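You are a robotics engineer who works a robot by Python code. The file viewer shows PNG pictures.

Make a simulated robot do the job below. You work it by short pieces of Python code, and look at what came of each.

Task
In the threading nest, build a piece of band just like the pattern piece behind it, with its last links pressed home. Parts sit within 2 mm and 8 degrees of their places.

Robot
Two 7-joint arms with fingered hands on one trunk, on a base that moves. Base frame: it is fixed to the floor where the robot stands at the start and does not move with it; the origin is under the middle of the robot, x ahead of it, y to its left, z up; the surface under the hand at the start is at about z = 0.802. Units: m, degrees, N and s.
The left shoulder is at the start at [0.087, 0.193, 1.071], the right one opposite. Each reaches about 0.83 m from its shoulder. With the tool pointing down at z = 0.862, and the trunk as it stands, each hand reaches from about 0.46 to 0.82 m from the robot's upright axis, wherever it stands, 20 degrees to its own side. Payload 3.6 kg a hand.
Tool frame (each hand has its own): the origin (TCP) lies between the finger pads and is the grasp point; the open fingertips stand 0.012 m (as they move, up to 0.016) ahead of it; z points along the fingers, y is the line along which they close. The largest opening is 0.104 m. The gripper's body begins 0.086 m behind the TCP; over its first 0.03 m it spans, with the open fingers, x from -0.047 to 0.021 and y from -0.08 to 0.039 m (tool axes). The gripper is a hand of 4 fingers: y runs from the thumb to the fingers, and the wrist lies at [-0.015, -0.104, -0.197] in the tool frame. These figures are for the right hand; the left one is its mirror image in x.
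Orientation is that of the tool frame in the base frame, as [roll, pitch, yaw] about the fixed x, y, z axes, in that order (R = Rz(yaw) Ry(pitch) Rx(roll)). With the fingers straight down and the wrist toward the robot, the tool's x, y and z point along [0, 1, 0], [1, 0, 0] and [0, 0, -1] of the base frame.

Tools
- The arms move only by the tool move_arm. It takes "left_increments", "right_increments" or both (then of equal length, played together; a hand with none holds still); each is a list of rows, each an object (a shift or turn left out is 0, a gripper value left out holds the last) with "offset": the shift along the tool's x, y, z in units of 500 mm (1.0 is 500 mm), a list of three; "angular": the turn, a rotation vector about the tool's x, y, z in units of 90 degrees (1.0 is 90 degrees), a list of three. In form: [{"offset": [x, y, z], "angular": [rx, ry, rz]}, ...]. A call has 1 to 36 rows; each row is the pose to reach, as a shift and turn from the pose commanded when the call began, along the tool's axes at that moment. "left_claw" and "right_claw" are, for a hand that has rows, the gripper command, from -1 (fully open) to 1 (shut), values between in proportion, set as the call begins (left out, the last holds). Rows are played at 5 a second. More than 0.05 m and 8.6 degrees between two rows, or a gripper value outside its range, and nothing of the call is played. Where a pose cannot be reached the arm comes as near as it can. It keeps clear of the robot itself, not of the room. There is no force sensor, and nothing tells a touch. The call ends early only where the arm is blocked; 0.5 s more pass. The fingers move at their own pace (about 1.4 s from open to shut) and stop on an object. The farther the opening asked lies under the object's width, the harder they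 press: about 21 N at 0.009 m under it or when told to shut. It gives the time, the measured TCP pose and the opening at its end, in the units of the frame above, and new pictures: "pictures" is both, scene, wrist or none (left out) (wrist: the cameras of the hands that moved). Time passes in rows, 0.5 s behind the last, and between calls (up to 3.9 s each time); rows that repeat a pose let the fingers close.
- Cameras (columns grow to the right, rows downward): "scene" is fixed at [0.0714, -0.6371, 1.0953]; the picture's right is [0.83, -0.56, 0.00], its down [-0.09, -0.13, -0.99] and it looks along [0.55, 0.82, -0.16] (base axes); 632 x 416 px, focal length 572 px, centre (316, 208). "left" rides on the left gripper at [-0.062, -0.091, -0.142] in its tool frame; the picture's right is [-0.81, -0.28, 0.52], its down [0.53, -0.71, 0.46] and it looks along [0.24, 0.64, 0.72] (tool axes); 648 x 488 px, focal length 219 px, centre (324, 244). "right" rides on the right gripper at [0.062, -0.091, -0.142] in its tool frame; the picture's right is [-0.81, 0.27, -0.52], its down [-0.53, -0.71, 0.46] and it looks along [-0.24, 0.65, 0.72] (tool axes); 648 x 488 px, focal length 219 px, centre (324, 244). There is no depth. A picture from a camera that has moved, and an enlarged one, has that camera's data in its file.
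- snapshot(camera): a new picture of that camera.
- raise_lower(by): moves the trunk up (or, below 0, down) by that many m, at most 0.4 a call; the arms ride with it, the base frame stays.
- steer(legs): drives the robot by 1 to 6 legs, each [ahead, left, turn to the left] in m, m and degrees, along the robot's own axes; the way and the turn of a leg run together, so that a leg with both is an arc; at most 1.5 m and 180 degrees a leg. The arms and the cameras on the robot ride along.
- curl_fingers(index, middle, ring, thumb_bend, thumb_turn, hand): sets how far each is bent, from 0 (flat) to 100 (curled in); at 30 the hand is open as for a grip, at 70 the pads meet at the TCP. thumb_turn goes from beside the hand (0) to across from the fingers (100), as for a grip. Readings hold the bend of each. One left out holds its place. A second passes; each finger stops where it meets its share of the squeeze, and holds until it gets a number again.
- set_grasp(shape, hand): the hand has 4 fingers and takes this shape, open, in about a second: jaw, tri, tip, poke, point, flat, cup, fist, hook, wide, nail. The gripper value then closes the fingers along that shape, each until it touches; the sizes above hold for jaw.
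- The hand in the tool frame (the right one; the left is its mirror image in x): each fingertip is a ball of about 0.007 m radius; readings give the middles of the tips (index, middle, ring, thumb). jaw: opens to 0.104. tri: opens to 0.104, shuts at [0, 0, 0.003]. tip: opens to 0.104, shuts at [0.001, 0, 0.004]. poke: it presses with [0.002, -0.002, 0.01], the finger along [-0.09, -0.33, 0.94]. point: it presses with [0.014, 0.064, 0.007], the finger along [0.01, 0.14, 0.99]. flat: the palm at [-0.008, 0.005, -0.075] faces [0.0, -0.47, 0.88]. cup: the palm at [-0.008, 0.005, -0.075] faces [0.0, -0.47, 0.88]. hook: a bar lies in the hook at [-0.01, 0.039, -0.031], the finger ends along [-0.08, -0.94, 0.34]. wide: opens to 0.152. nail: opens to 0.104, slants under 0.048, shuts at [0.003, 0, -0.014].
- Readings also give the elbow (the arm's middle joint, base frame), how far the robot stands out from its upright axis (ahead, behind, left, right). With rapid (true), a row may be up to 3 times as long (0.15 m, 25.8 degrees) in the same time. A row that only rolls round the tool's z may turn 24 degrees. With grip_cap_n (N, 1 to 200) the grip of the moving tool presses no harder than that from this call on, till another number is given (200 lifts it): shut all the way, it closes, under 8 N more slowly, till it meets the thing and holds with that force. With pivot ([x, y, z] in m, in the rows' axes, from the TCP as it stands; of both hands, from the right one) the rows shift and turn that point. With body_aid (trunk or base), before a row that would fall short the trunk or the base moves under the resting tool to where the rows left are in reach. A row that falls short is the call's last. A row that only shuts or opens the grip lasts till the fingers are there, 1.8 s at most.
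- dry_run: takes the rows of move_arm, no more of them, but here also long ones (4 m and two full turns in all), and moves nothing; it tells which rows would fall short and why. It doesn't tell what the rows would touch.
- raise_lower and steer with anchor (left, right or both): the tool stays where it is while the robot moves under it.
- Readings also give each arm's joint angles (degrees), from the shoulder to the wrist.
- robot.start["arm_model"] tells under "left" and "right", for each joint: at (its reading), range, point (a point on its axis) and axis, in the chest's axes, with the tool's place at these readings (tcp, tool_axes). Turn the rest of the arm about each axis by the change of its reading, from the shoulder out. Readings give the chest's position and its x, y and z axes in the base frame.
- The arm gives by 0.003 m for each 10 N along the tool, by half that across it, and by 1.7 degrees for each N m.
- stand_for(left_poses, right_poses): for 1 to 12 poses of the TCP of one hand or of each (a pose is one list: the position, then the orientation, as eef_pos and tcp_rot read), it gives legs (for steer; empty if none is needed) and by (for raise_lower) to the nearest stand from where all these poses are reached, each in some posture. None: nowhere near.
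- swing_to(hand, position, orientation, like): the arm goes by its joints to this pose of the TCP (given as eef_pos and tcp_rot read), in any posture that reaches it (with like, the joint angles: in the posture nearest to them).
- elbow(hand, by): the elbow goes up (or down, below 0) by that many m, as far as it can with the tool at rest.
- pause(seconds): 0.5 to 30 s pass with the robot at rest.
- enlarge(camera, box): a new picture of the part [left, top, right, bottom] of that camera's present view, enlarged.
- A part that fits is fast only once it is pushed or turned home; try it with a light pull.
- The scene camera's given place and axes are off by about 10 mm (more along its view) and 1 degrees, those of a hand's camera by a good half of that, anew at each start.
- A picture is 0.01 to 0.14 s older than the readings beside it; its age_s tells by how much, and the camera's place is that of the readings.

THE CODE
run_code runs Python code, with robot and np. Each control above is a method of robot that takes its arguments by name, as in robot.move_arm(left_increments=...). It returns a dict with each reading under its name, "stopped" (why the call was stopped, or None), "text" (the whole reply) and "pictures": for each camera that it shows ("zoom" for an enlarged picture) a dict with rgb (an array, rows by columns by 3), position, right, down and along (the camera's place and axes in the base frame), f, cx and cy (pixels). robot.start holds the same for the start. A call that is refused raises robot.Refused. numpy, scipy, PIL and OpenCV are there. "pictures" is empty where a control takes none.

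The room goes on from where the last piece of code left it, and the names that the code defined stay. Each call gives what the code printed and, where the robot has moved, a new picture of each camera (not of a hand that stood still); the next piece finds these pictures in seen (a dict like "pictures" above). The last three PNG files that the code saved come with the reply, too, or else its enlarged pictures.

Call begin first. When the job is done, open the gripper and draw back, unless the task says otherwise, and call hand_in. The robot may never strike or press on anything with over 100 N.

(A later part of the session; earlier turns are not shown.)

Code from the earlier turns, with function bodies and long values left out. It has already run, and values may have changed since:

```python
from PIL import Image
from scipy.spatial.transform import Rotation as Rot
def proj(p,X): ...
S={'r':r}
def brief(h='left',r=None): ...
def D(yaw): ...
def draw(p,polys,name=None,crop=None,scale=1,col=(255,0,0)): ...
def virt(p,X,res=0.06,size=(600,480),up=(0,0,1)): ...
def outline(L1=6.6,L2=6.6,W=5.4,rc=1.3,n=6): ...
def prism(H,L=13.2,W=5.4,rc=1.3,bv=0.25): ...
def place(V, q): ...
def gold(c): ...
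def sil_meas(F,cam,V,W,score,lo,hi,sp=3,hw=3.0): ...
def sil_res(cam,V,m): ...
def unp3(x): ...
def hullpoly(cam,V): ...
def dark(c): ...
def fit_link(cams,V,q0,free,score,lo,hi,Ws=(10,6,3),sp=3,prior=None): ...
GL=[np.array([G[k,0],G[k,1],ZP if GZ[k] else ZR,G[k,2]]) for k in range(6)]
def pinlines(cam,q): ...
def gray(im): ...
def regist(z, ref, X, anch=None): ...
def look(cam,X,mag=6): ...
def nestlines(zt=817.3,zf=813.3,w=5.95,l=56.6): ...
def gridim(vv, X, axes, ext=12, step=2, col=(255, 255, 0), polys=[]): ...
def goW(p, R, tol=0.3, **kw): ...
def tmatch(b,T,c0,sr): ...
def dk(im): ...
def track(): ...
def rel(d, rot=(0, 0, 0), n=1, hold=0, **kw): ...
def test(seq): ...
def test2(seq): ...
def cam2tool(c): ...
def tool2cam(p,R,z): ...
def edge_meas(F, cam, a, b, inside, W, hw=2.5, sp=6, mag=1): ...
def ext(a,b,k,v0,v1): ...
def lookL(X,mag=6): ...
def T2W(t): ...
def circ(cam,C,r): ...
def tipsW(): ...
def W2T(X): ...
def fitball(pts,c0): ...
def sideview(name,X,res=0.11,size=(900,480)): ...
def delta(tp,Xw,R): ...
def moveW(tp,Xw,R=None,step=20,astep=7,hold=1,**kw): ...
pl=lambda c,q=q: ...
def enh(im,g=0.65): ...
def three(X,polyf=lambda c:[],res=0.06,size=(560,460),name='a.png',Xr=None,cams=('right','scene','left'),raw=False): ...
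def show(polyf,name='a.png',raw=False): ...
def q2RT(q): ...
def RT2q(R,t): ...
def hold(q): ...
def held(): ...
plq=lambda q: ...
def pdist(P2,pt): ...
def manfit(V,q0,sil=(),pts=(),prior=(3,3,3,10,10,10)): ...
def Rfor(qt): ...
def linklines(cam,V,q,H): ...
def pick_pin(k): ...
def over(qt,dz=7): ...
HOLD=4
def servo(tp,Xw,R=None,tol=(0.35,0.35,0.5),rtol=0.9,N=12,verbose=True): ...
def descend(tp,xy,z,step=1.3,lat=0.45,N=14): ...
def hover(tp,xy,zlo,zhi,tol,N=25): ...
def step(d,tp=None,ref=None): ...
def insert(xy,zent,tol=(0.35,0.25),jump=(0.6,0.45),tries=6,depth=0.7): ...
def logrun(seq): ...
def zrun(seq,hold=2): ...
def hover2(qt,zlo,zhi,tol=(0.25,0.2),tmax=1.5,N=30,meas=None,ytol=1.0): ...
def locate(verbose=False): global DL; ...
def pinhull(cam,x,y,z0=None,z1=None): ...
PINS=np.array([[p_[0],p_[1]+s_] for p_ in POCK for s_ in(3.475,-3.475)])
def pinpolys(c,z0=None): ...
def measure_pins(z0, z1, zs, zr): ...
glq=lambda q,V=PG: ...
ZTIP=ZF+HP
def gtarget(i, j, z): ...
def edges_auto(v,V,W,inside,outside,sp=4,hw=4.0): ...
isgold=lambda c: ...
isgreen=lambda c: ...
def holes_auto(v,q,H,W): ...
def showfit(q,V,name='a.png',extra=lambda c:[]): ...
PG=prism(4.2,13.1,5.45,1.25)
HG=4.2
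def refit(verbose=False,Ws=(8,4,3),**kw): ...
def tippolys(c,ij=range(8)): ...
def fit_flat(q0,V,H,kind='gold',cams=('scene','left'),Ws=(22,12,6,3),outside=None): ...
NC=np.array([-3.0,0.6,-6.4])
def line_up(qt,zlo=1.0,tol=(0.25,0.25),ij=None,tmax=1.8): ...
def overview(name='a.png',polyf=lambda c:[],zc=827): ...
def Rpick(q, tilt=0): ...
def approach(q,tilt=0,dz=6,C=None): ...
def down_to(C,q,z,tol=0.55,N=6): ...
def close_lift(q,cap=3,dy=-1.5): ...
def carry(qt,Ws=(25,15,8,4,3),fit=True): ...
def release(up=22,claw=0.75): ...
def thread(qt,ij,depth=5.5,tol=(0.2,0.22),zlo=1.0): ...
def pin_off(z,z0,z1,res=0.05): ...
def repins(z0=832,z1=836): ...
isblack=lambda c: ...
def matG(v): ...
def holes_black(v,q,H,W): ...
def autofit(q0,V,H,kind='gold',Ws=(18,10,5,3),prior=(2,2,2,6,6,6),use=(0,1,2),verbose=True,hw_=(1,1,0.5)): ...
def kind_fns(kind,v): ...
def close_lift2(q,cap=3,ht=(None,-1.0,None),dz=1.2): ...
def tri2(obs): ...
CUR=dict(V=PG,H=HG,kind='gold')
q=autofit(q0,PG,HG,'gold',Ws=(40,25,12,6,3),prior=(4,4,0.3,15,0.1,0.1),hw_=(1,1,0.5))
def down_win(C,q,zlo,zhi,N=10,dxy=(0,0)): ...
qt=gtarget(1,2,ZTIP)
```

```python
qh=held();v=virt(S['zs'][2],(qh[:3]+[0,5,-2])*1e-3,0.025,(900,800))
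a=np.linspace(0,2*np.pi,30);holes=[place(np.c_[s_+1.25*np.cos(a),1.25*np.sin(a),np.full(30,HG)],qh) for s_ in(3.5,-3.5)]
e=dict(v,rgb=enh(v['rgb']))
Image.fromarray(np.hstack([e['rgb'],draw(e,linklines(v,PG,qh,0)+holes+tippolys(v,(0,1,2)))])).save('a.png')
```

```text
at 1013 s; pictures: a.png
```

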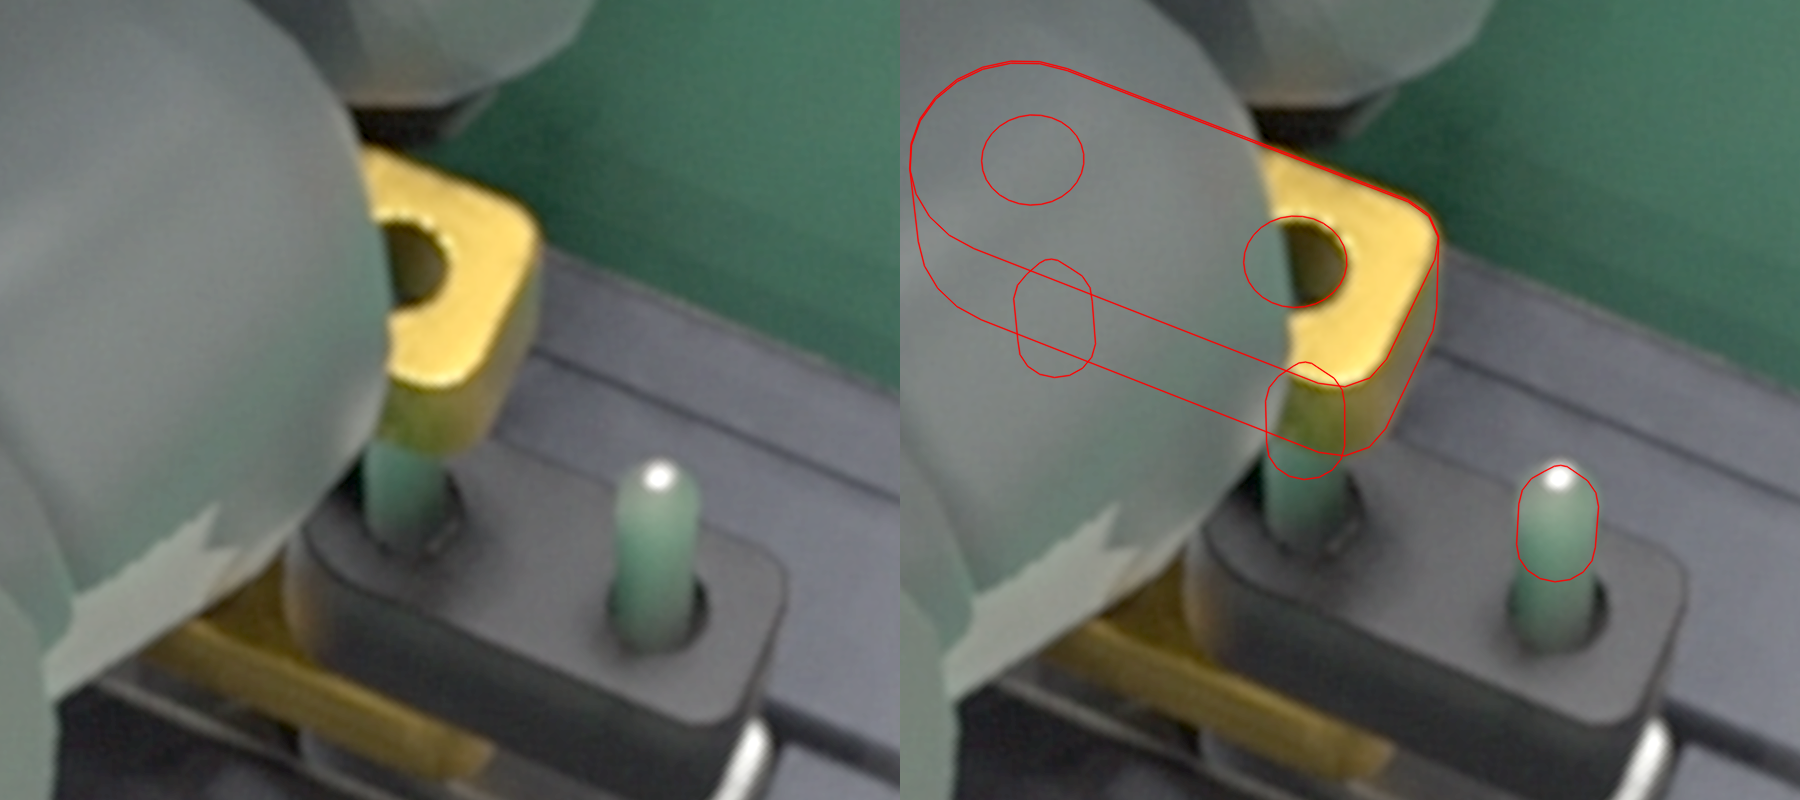

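```python
step((0,0,-5.5));brief()
q0=held();three(q0[:3]+[0,0,2],lambda c:glq(q0,CUR['V'])(c),res=0.05,size=(560,420))
```

```text
[ 0.   0.  -5.5] -> [ 0.45  0.38 -2.03]
left t 1013.7 pos [0.4258, -0.0569, 0.8292] rot [-171.1, 8.6, -84.8] w 0.0005 tips [-0.0051, 0.0052, -0.0144] [-0.0037, -0.0117, -0.0152] stop None
at 1014 s; pictures: scene, left, a.png
```

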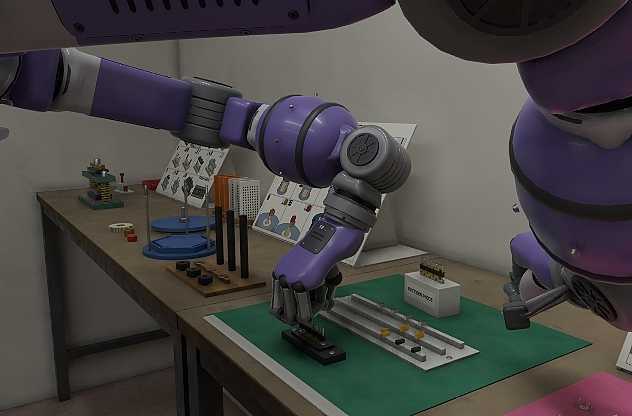

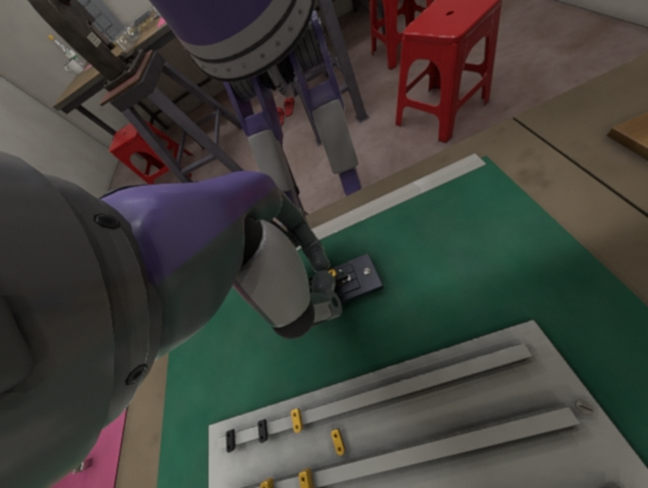

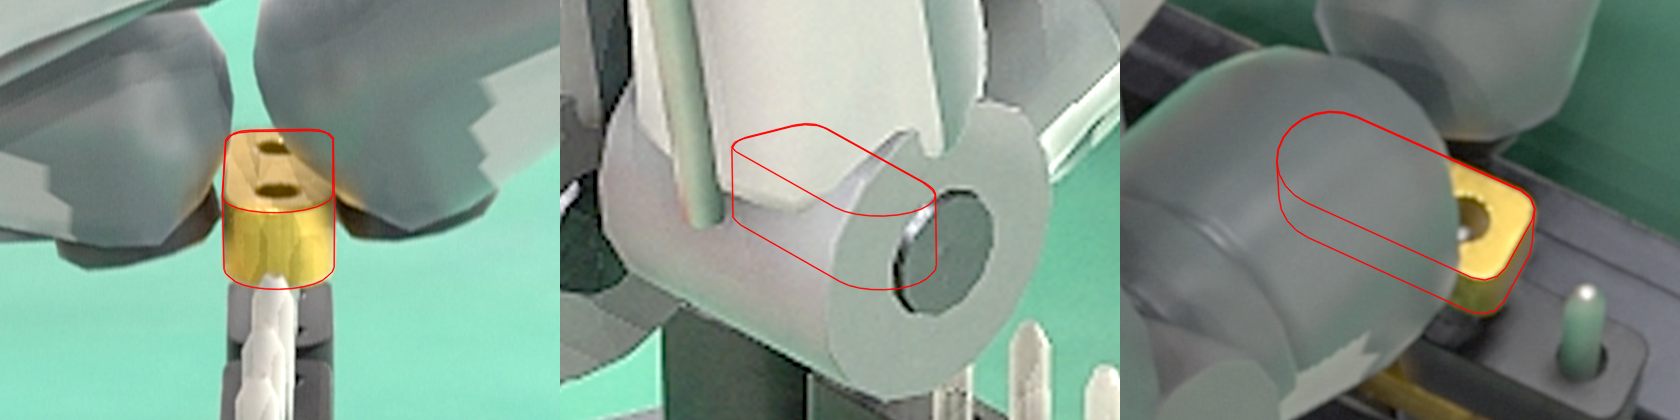

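```python
step((-0.2,-0.2,-3.0));brief()
q0=held();three(q0[:3]+[0,0,2],lambda c:glq(q0,CUR['V'])(c),res=0.05,size=(560,420))
```

```text
[-0.2 -0.2 -3. ] -> [-0.49  0.84 -6.  ]
left t 1014.8 pos [0.4224, -0.0564, 0.8265] rot [-171.1, 8.6, -84.8] w 0.0005 tips [-0.0051, 0.0052, -0.0144] [-0.0037, -0.0117, -0.0152] stop None
at 1015 s; pictures: scene, left, a.png
```

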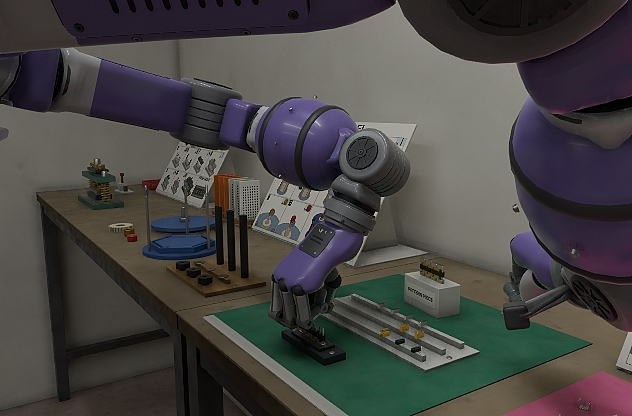

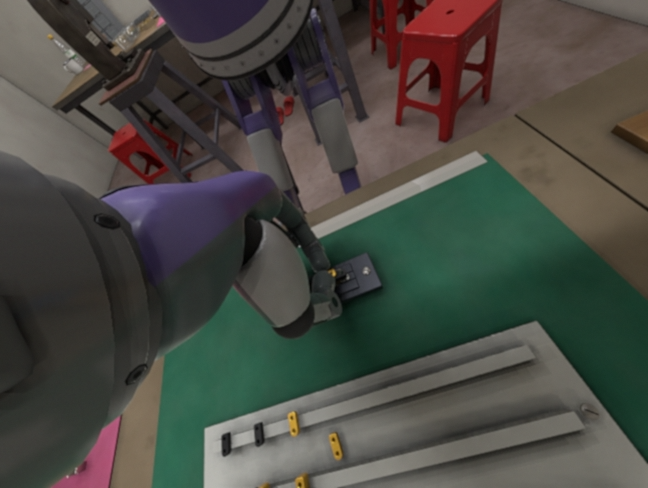

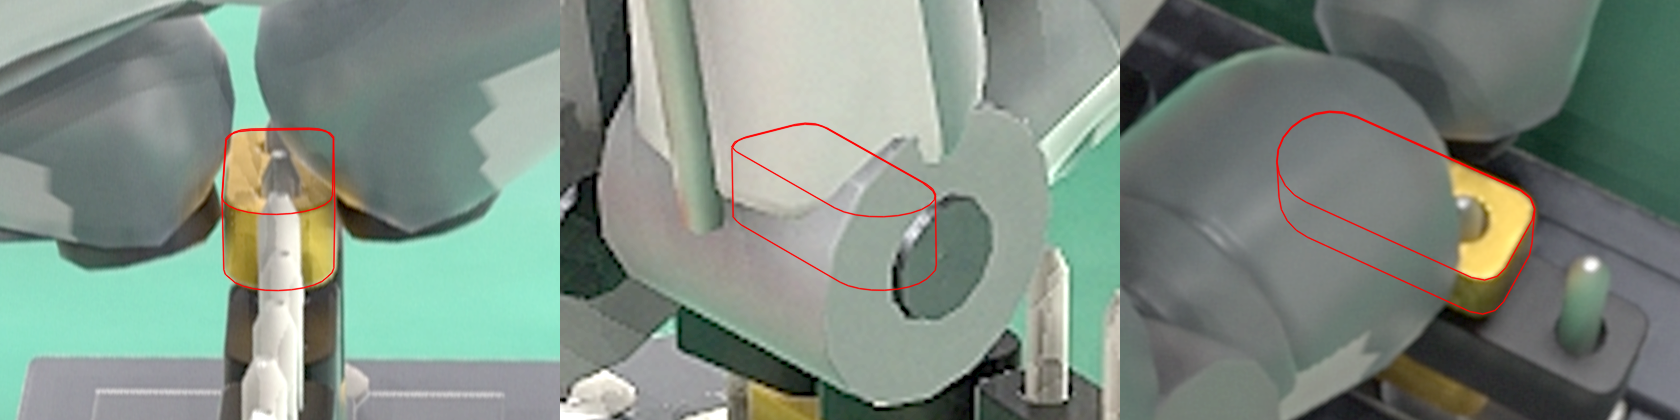

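```python
release()
P0=PINS.copy();repins(832.5,836);print(PINS-P0)
```

```text
left bias mm 0.47 x [427.91 428.39 427.78 428.05 427.89 427.95 427.77 427.86] y [-43.5  -50.36 -57.53 -64.35 -71.64 -78.55 -85.88 -92.87] gaps [6.86 7.17 6.82 7.29 6.91 7.34 6.99]
[[ 0.17  0.03]
 [ 0.57  0.15]
 [-0.11  0.01]
 [-0.02  0.15]
 [-0.23  0.24]
 [-0.27  0.23]
 [-0.05  0.28]
 [-0.05  0.28]]
at 1020 s; pictures: scene, left, c.png
```

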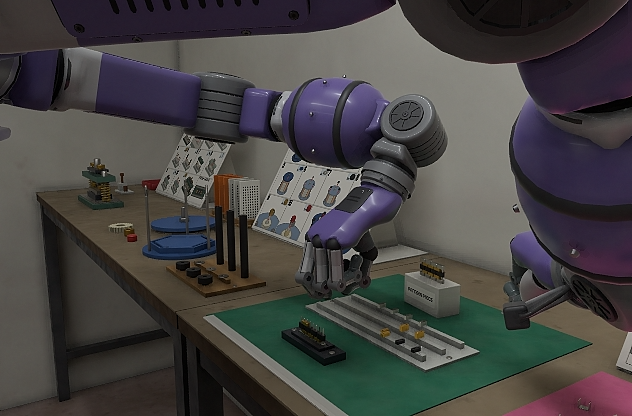

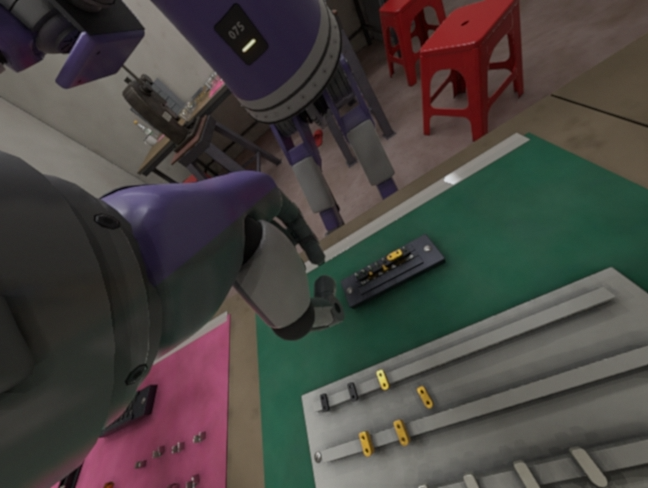

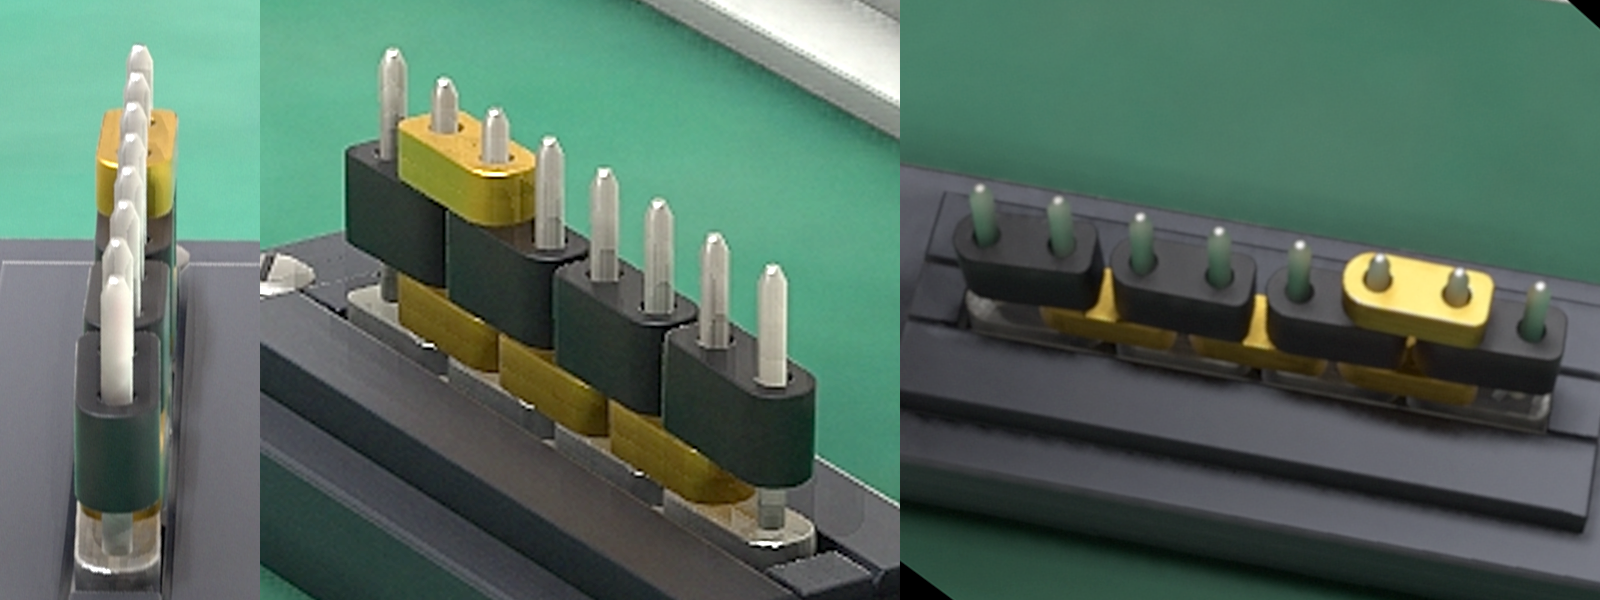

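```python
PINS[1]=[427.92,-50.47];PINS[2]=[427.98,-57.38];PINS[3:,0]+=0.04
PITCH=5.0
def Rpick(q,tilt=0,pitch=None):
    p=PITCH if pitch is None else pitch
    return D(q[3]+2)@Rot.from_rotvec([np.radians(-tilt),0,0]).as_matrix()@Rot.from_rotvec([0,np.radians(p),0]).as_matrix()
q=np.r_[GL[3][:4],0,0]
Rg=approach(q,tilt=3.5,dz=8)
three(q[:3]+[0,-12,5],lambda c:glq(q,PG)(c),cams=('scene','right','left'),raw=False,res=0.1,size=(600,460));brief()
```

```text
servo 1 err [ 0.24  0.03 -0.16] rot [-0.23  0.2   0.02]
left t 1025.8 pos [0.5126, -0.1105, 0.8159] rot [176.2, -4.7, 2.5] w 0.0137 tips [-0.0032, 0.0145, -0.013] [-0.0029, -0.0153, -0.0151] stop None
at 1026 s; pictures: scene, left, a.png
```

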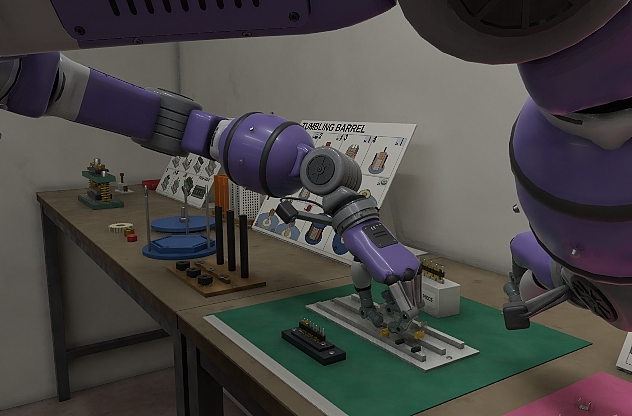

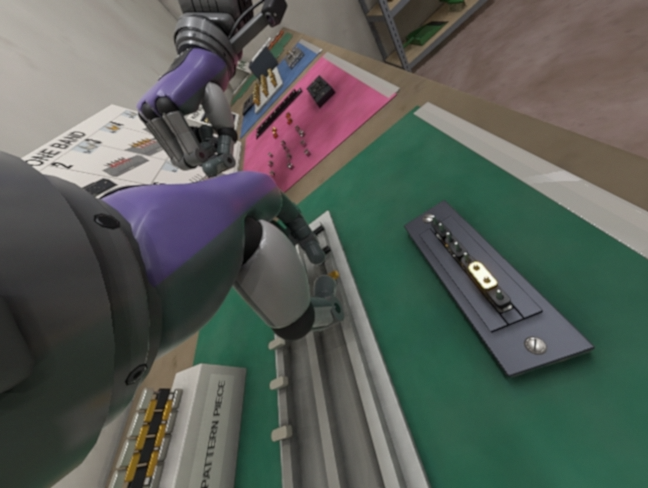

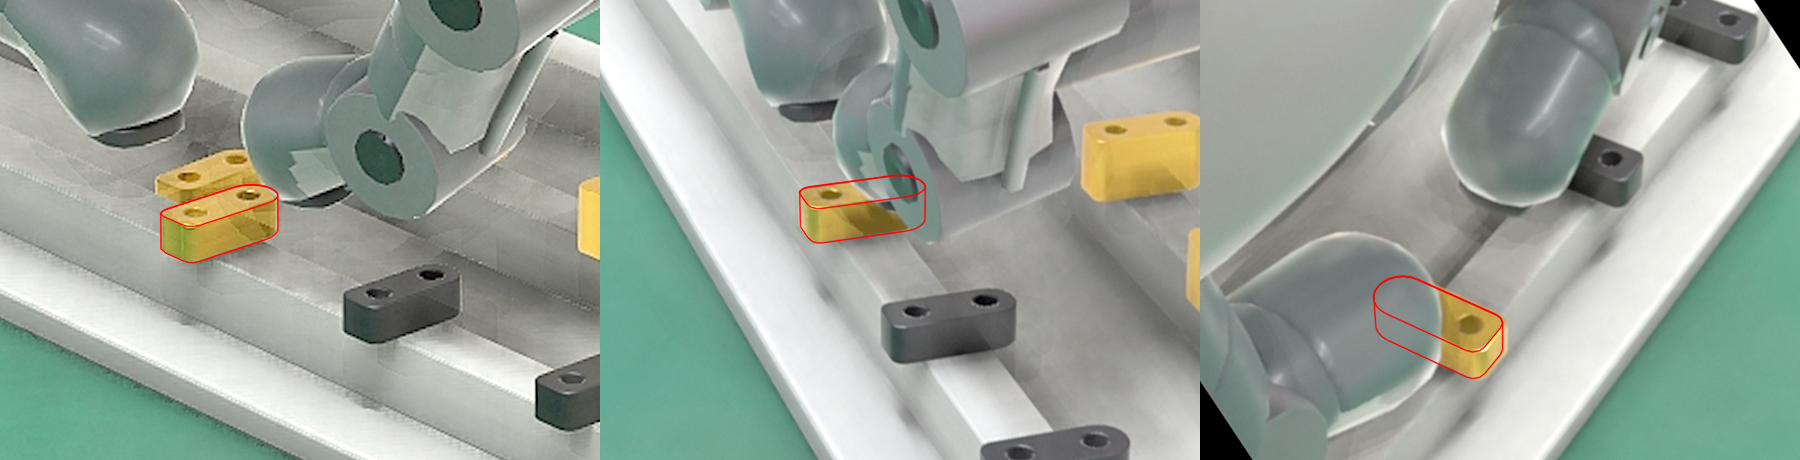

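```python
def tri2(obs):
    A=np.zeros((3,3));b=np.zeros(3)
    for k,u,v in obs:
        c=S['vs'][k];d=np.array(c['along'])+np.array(c['right'])*(u-c['cx'])/c['f']+np.array(c['down'])*(v-c['cy'])/c['f'];d/=np.linalg.norm(d)
        M=np.eye(3)-np.outer(d,d);A+=M;b+=M@np.array(c['position'])*1e3
    X=np.linalg.solve(A,b);print(np.round(X,2),[np.round(proj(S['vs'][k],X*1e-3)-[u,v],1) for k,u,v in obs]);return X
Xa=tri2([(0,379,158),(1,300,172)]);print(T2W(NC),W2T(Xa))
down_win(NC,q,q[2]+2.6,q[2]+3.8,dxy=(0,0.5))
three(q[:3]+[0,-18,5],lambda c:glq(q,PG)(c),cams=('scene','right'),raw=False,res=0.06,size=(800,500));brief()
```

```text
[ 504.4  -140.36  835.81] [array([-0.2, -0.9]), array([0., 1.])]
[ 510.76 -109.59  823.52] [ -9.62  31.85 -17.27]
down 3 [ 0.39  1.32 -0.17] 2.88
left t 1029.1 pos [0.5132, -0.1115, 0.8117] rot [176.2, -4.7, 2.5] w 0.0137 tips [-0.0032, 0.0145, -0.013] [-0.0029, -0.0153, -0.0151] stop None
at 1029 s; pictures: scene, left, a.png
```

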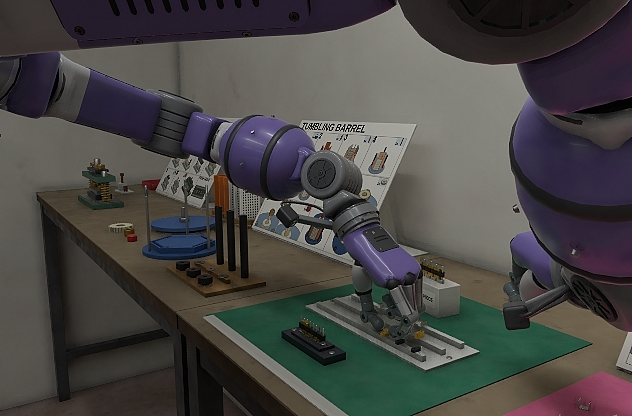

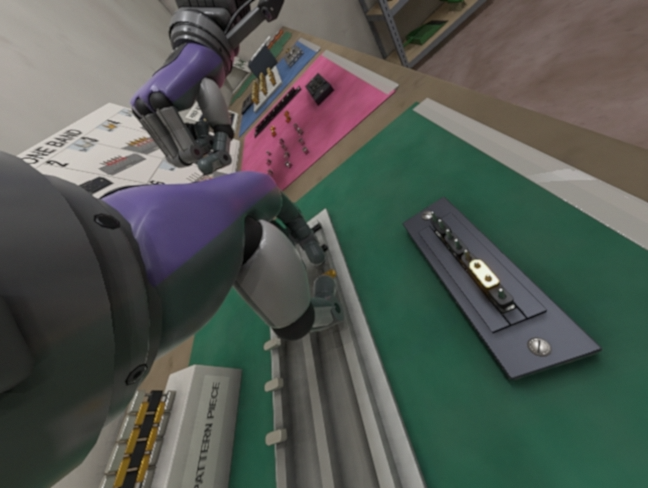

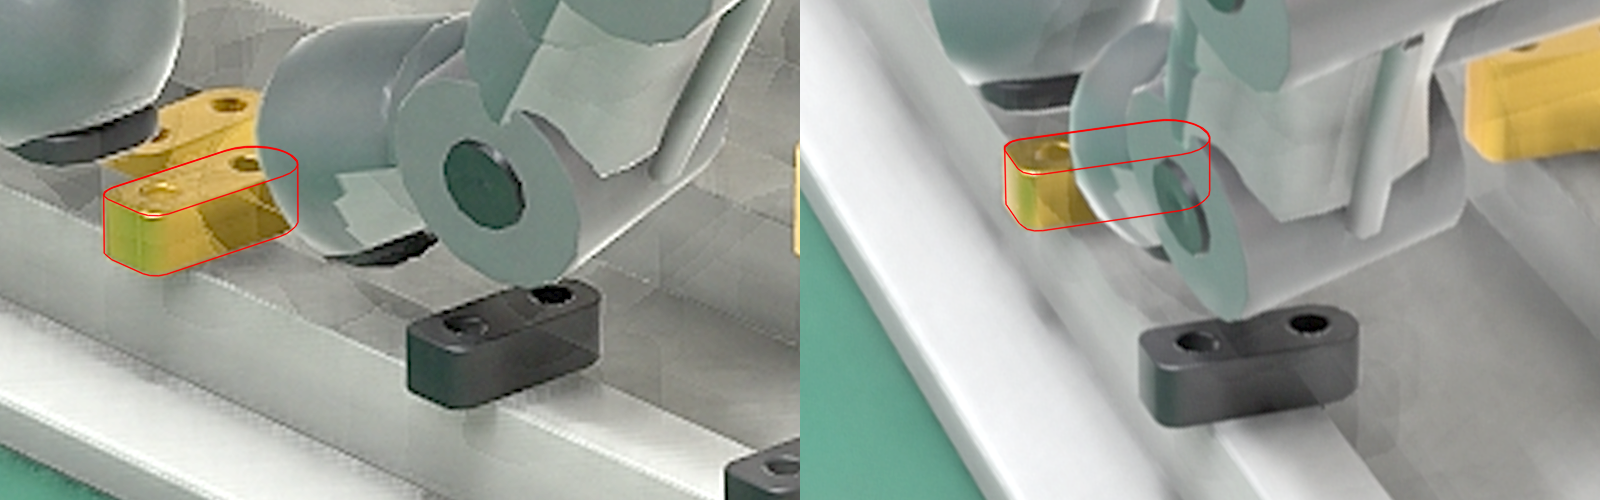

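```python
down_win(NC,q,q[2]+0.1,q[2]+1.1,dxy=(0,0.7))
close_lift2(q,cap=2.5,dz=1.3,ht=(None,-1.3,None))
qt=gtarget(3,4,ZTIP);carry(qt,Ws=(30,20,10,6,4,3))
```

```text
down 1 [ 0.48  1.24 -0.74] 0.95
left t 1033.2 pos [0.5138, -0.1119, 0.8095] rot [176.2, -4.7, 2.5] w 0.0004 tips [-0.0043, 0.0051, -0.0131] [-0.0016, -0.0105, -0.0148] stop None
left t 1035.3 pos [0.5125, -0.1126, 0.8587] rot [176.3, -4.9, 2.5] w 0.0002 tips [-0.0043, 0.0051, -0.0131] [-0.0016, -0.0105, -0.0148] stop None
auto [428.02 -66.99 846.62 -93.4   -0.78  -4.48] [43, 50, 29] 1 res 0.27 sd [0.05 0.06 0.03 0.53 0.85 0.44]
[-3.08 -1.28 -5.  ]
at 1040 s; pictures: scene, left, b.png
```

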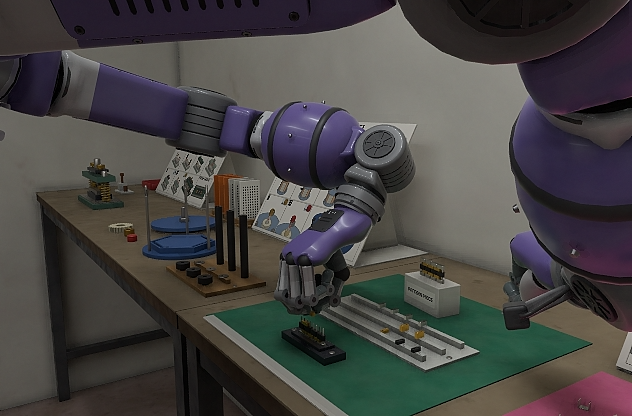

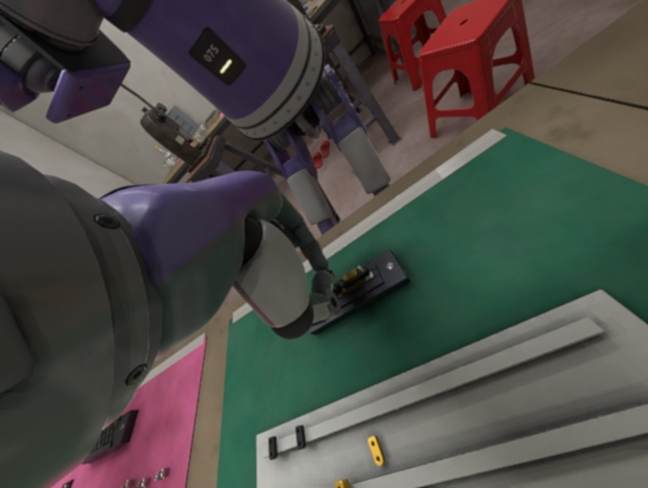

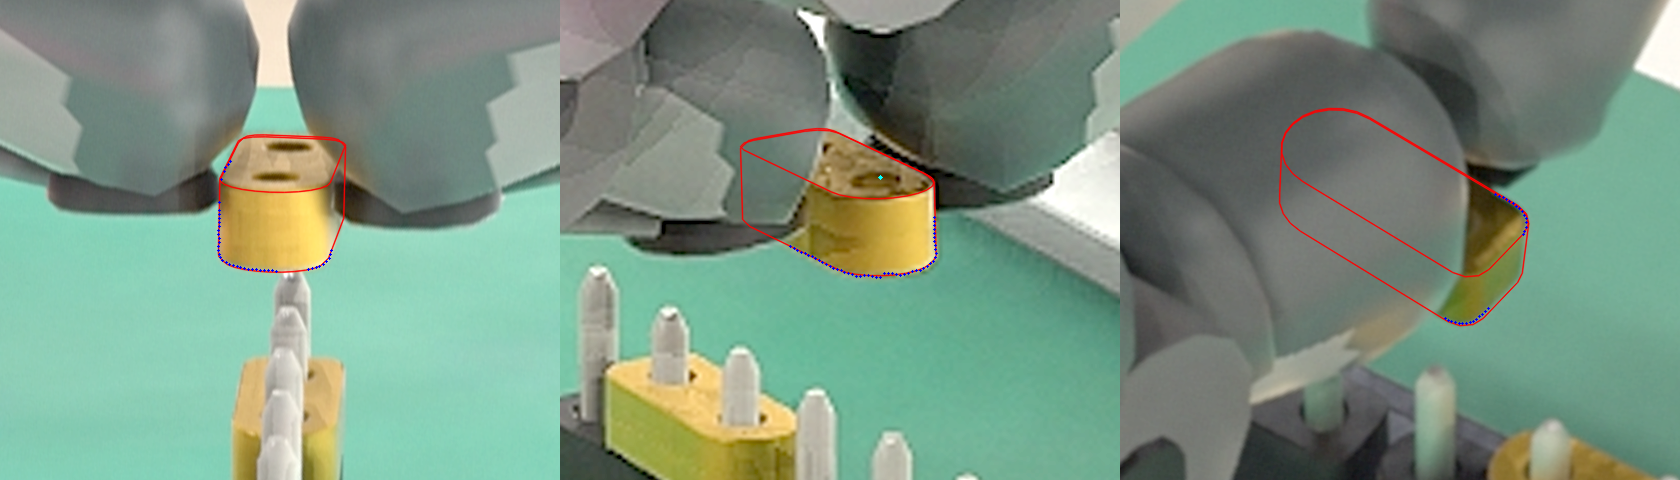

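```python
line_up(qt,zlo=1.0,tol=(0.2,0.18),ij=(3,4));print(S['fitsd'],held()-qt)
```

```text
auto [428.73 -66.77 843.5  -90.32   3.5    0.82] [52, 55, 29] 3 res 0.26 sd [0.04 0.04 0.02 0.35 0.68 0.21]
servo 2 err [-0.13 -0.27  0.47] rot [ 0.1  -0.06 -0.16]
auto [427.91 -68.15 841.69 -91.19  -1.66  -0.01] [31, 53, 24] 3 res 0.24 sd [0.04 0.05 0.02 0.39 0.75 0.24]
hover 4 err [-0.13  0.04  0.17] tilt [ 0.58  0.69 -0.01]
auto [427.93 -67.95 839.11 -91.36   0.28   0.68] [27, 37, 25] 3 res 0.16 sd [0.04 0.05 0.03 0.39 0.82 0.27]
  off [-0.08  0.05  1.21 -0.17  0.28  0.68]
[0.04 0.05 0.03 0.39 0.82 0.27] [-0.08  0.05  1.21 -0.17  0.28  0.68]
at 1048 s; pictures: scene, left, a.png
```

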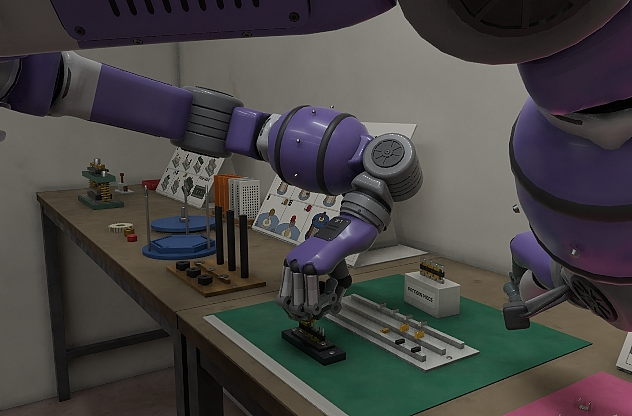

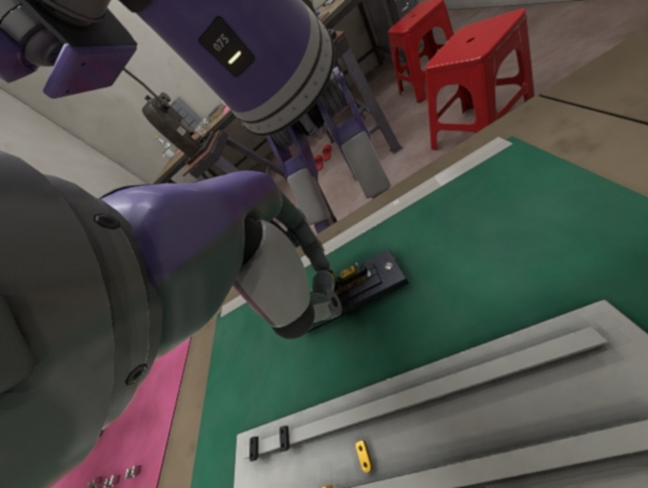

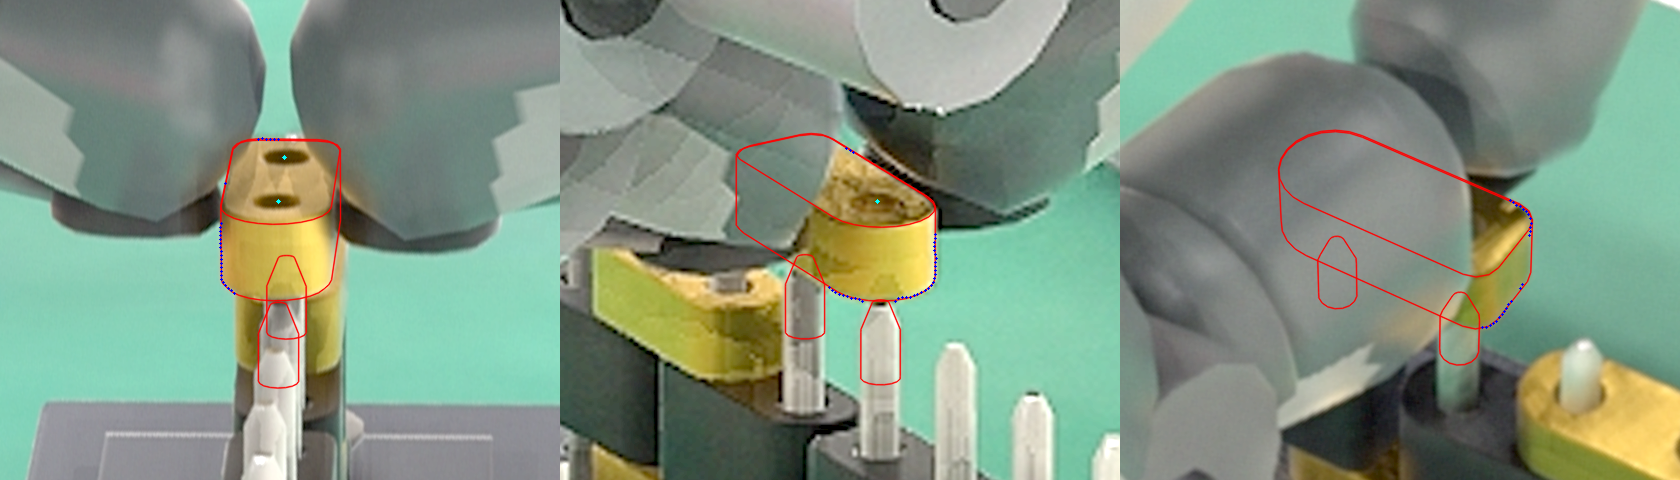

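```python
step((0,0,-5.5));brief()
q0=held();three(q0[:3]+[0,0,2],lambda c:glq(q0,CUR['V'])(c),res=0.05,size=(560,420))
```

```text
[ 0.   0.  -5.5] -> [-0.13 -0.01 -3.76]
left t 1049.0 pos [0.4231, -0.0725, 0.8281] rot [175.5, 0.0, -87.4] w 0.0 tips [-0.0047, 0.0041, -0.0134] [-0.0036, -0.0109, -0.0154] stop None
at 1049 s; pictures: scene, left, a.png
```

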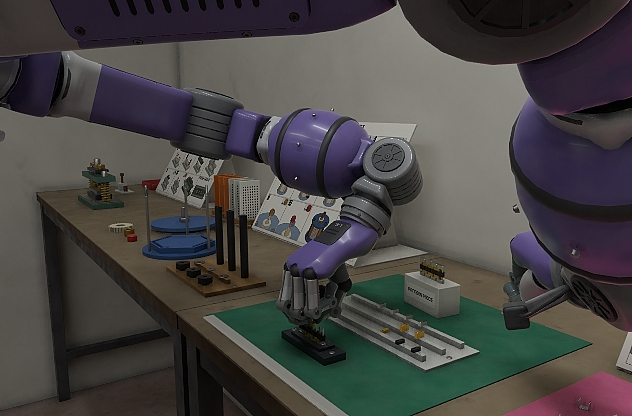

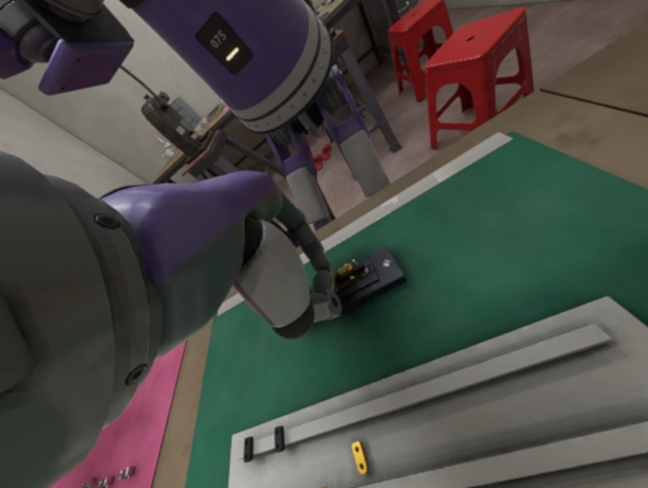

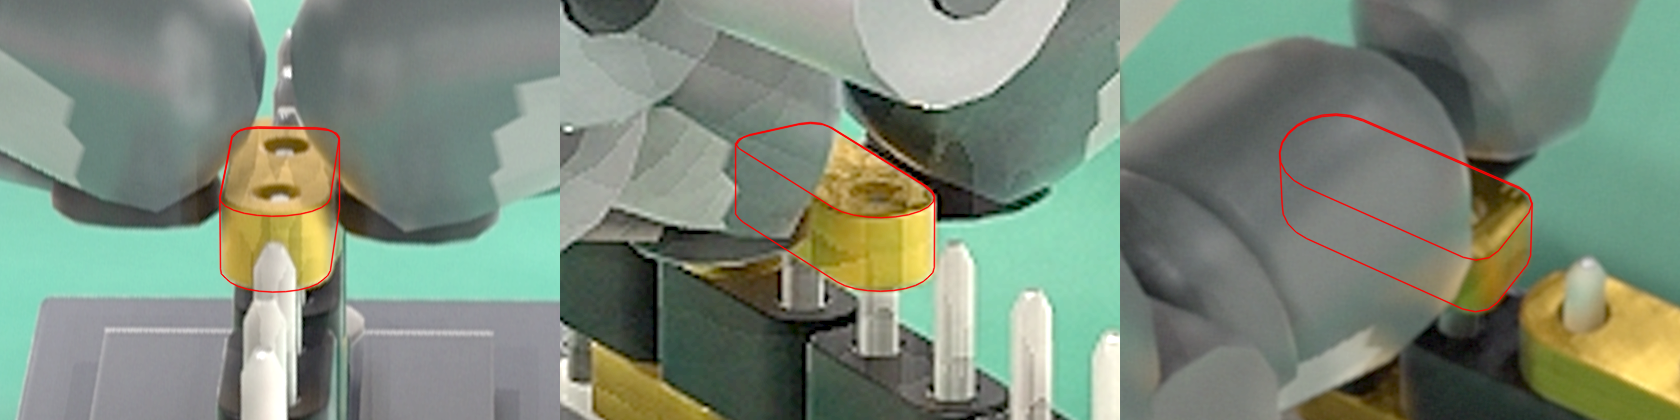

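```python
step((0,0,-2.2));release()
P0=PINS.copy();zr,zs,zl=S['ov'];a=pin_off(zs,834.8,836);print(np.round(a[:,0],1),np.round(a[:,1:],1)[0])
a=pin_off(zs,832.5,836);b=pin_off(zl,832.5,836);print(a[:,0],b[:,0],b[0,1:])
q=np.r_[GL[5][:4],0,0];q[2]=807.6;qp=q+[-0.8,0,0,-12.4,0,0]
Rg=approach(qp,tilt=2,dz=14)
three(q[:3]+[3,-12,10],lambda c:glq(q,PG)(c),cams=('scene','right','left'),raw=False,res=0.1,size=(600,460));brief()
```

```text
[ 0.   0.  -2.2] -> [ 0.61 -0.64 -6.76]
[ 2.   9.5  2.5  8.5  4.   7.  -3.5 -1.5] [ 16.6 -10.2]
[ 1.5  8.5  1.5 -3.   4.   4.  -3.  -1.5] [ 6.   2.5  1.  -0.5  3.   2.5 12.  11. ] [-2.92 20.15]
servo 2 err [-0.32 -0.22  0.08] rot [ 0.17  0.09 -0.15]
left t 1062.1 pos [0.5292, -0.0886, 0.8148] rot [178.1, -4.9, -6.0] w 0.0137 tips [-0.0027, 0.0135, -0.0143] [-0.0028, -0.0144, -0.0152] stop None
at 1062 s; pictures: scene, left, c.png, a.png
```

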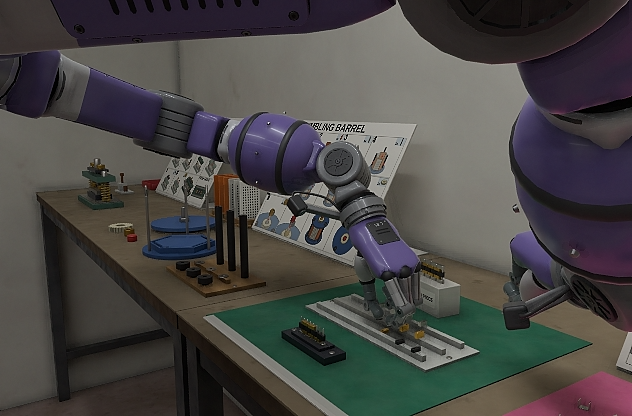

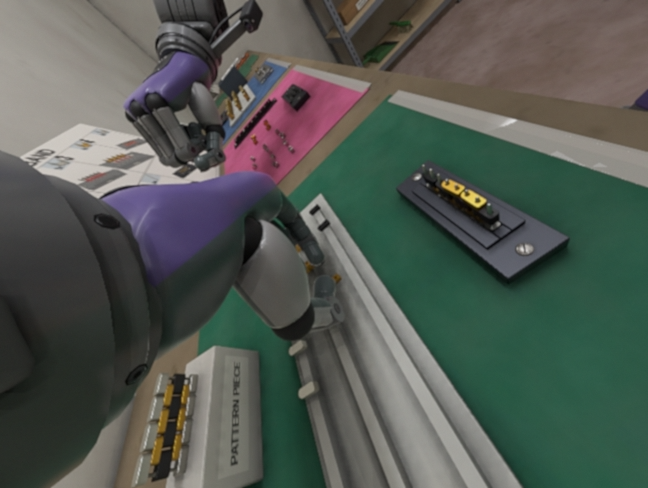

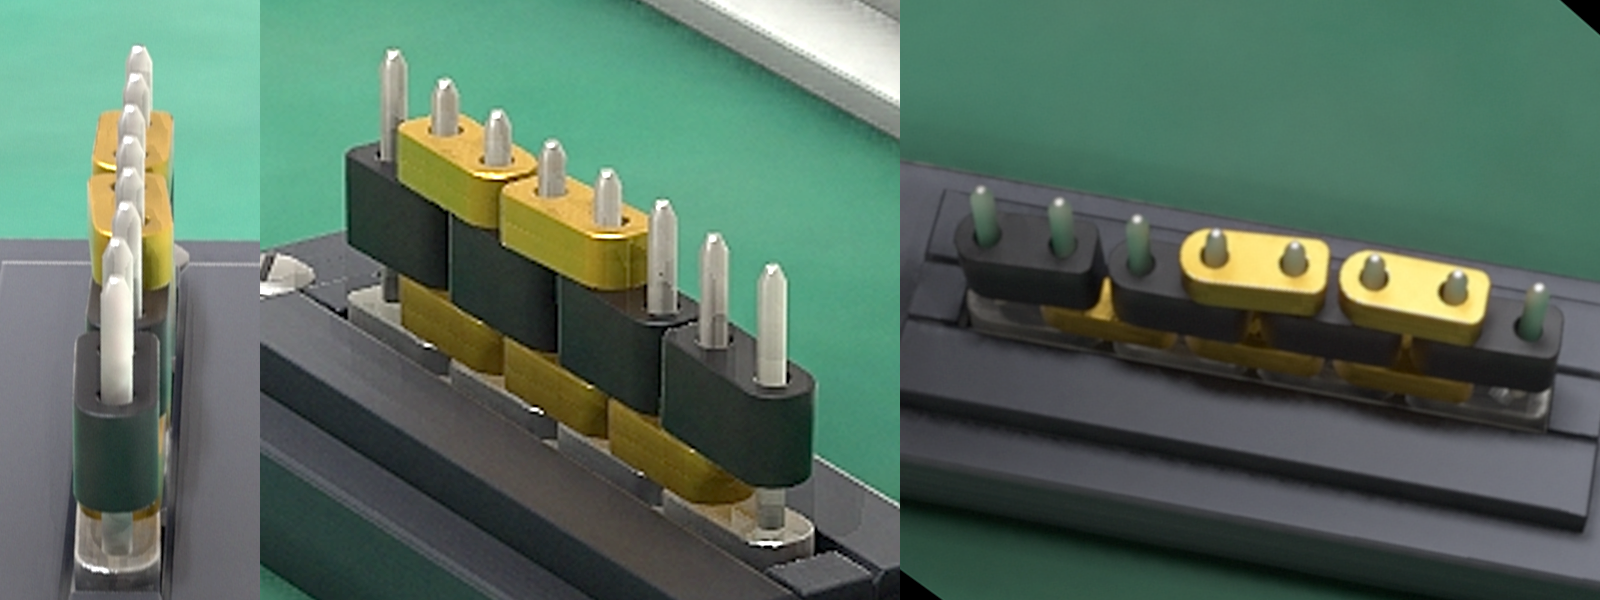

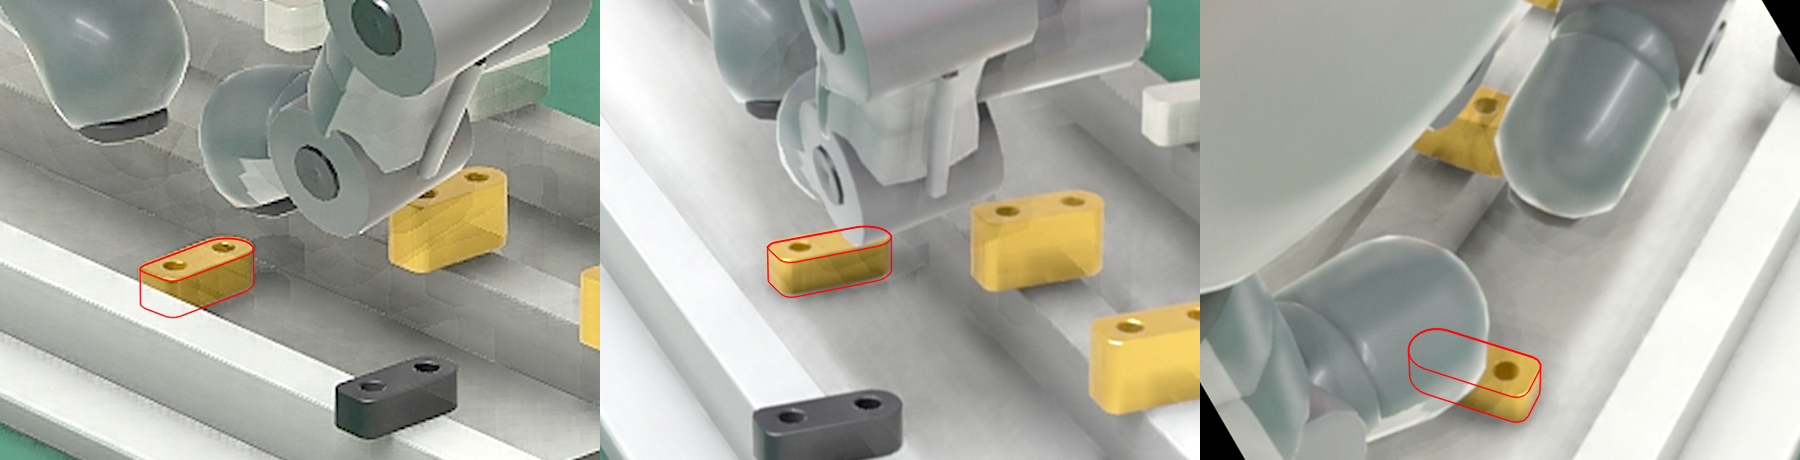

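```python
Xa=tri2([(0,317,172),(1,229,175)]);print(T2W(NC),W2T(Xa))
down_win(NC,qp,q[2]+4.5,q[2]+6.0,dxy=(0,0.5))
three(q[:3]+[10,-22,14],lambda c:glq(q,PG)(c),cams=('scene','right'),raw=False,res=0.09,size=(800,600));brief()
```

```text
[ 517.64 -117.33  832.87] [array([0. , 0.2]), array([ 0. , -0.3])]
[527.54 -86.88 821.68] [ -8.7   32.27 -17.1 ]
down 2 [-0.23 -0.42 -1.38] 5.84
left t 1064.3 pos [0.531, -0.0879, 0.8061] rot [178.1, -4.9, -6.0] w 0.0137 tips [-0.0027, 0.0135, -0.0143] [-0.0028, -0.0144, -0.0152] stop None
at 1064 s; pictures: scene, left, a.png
```

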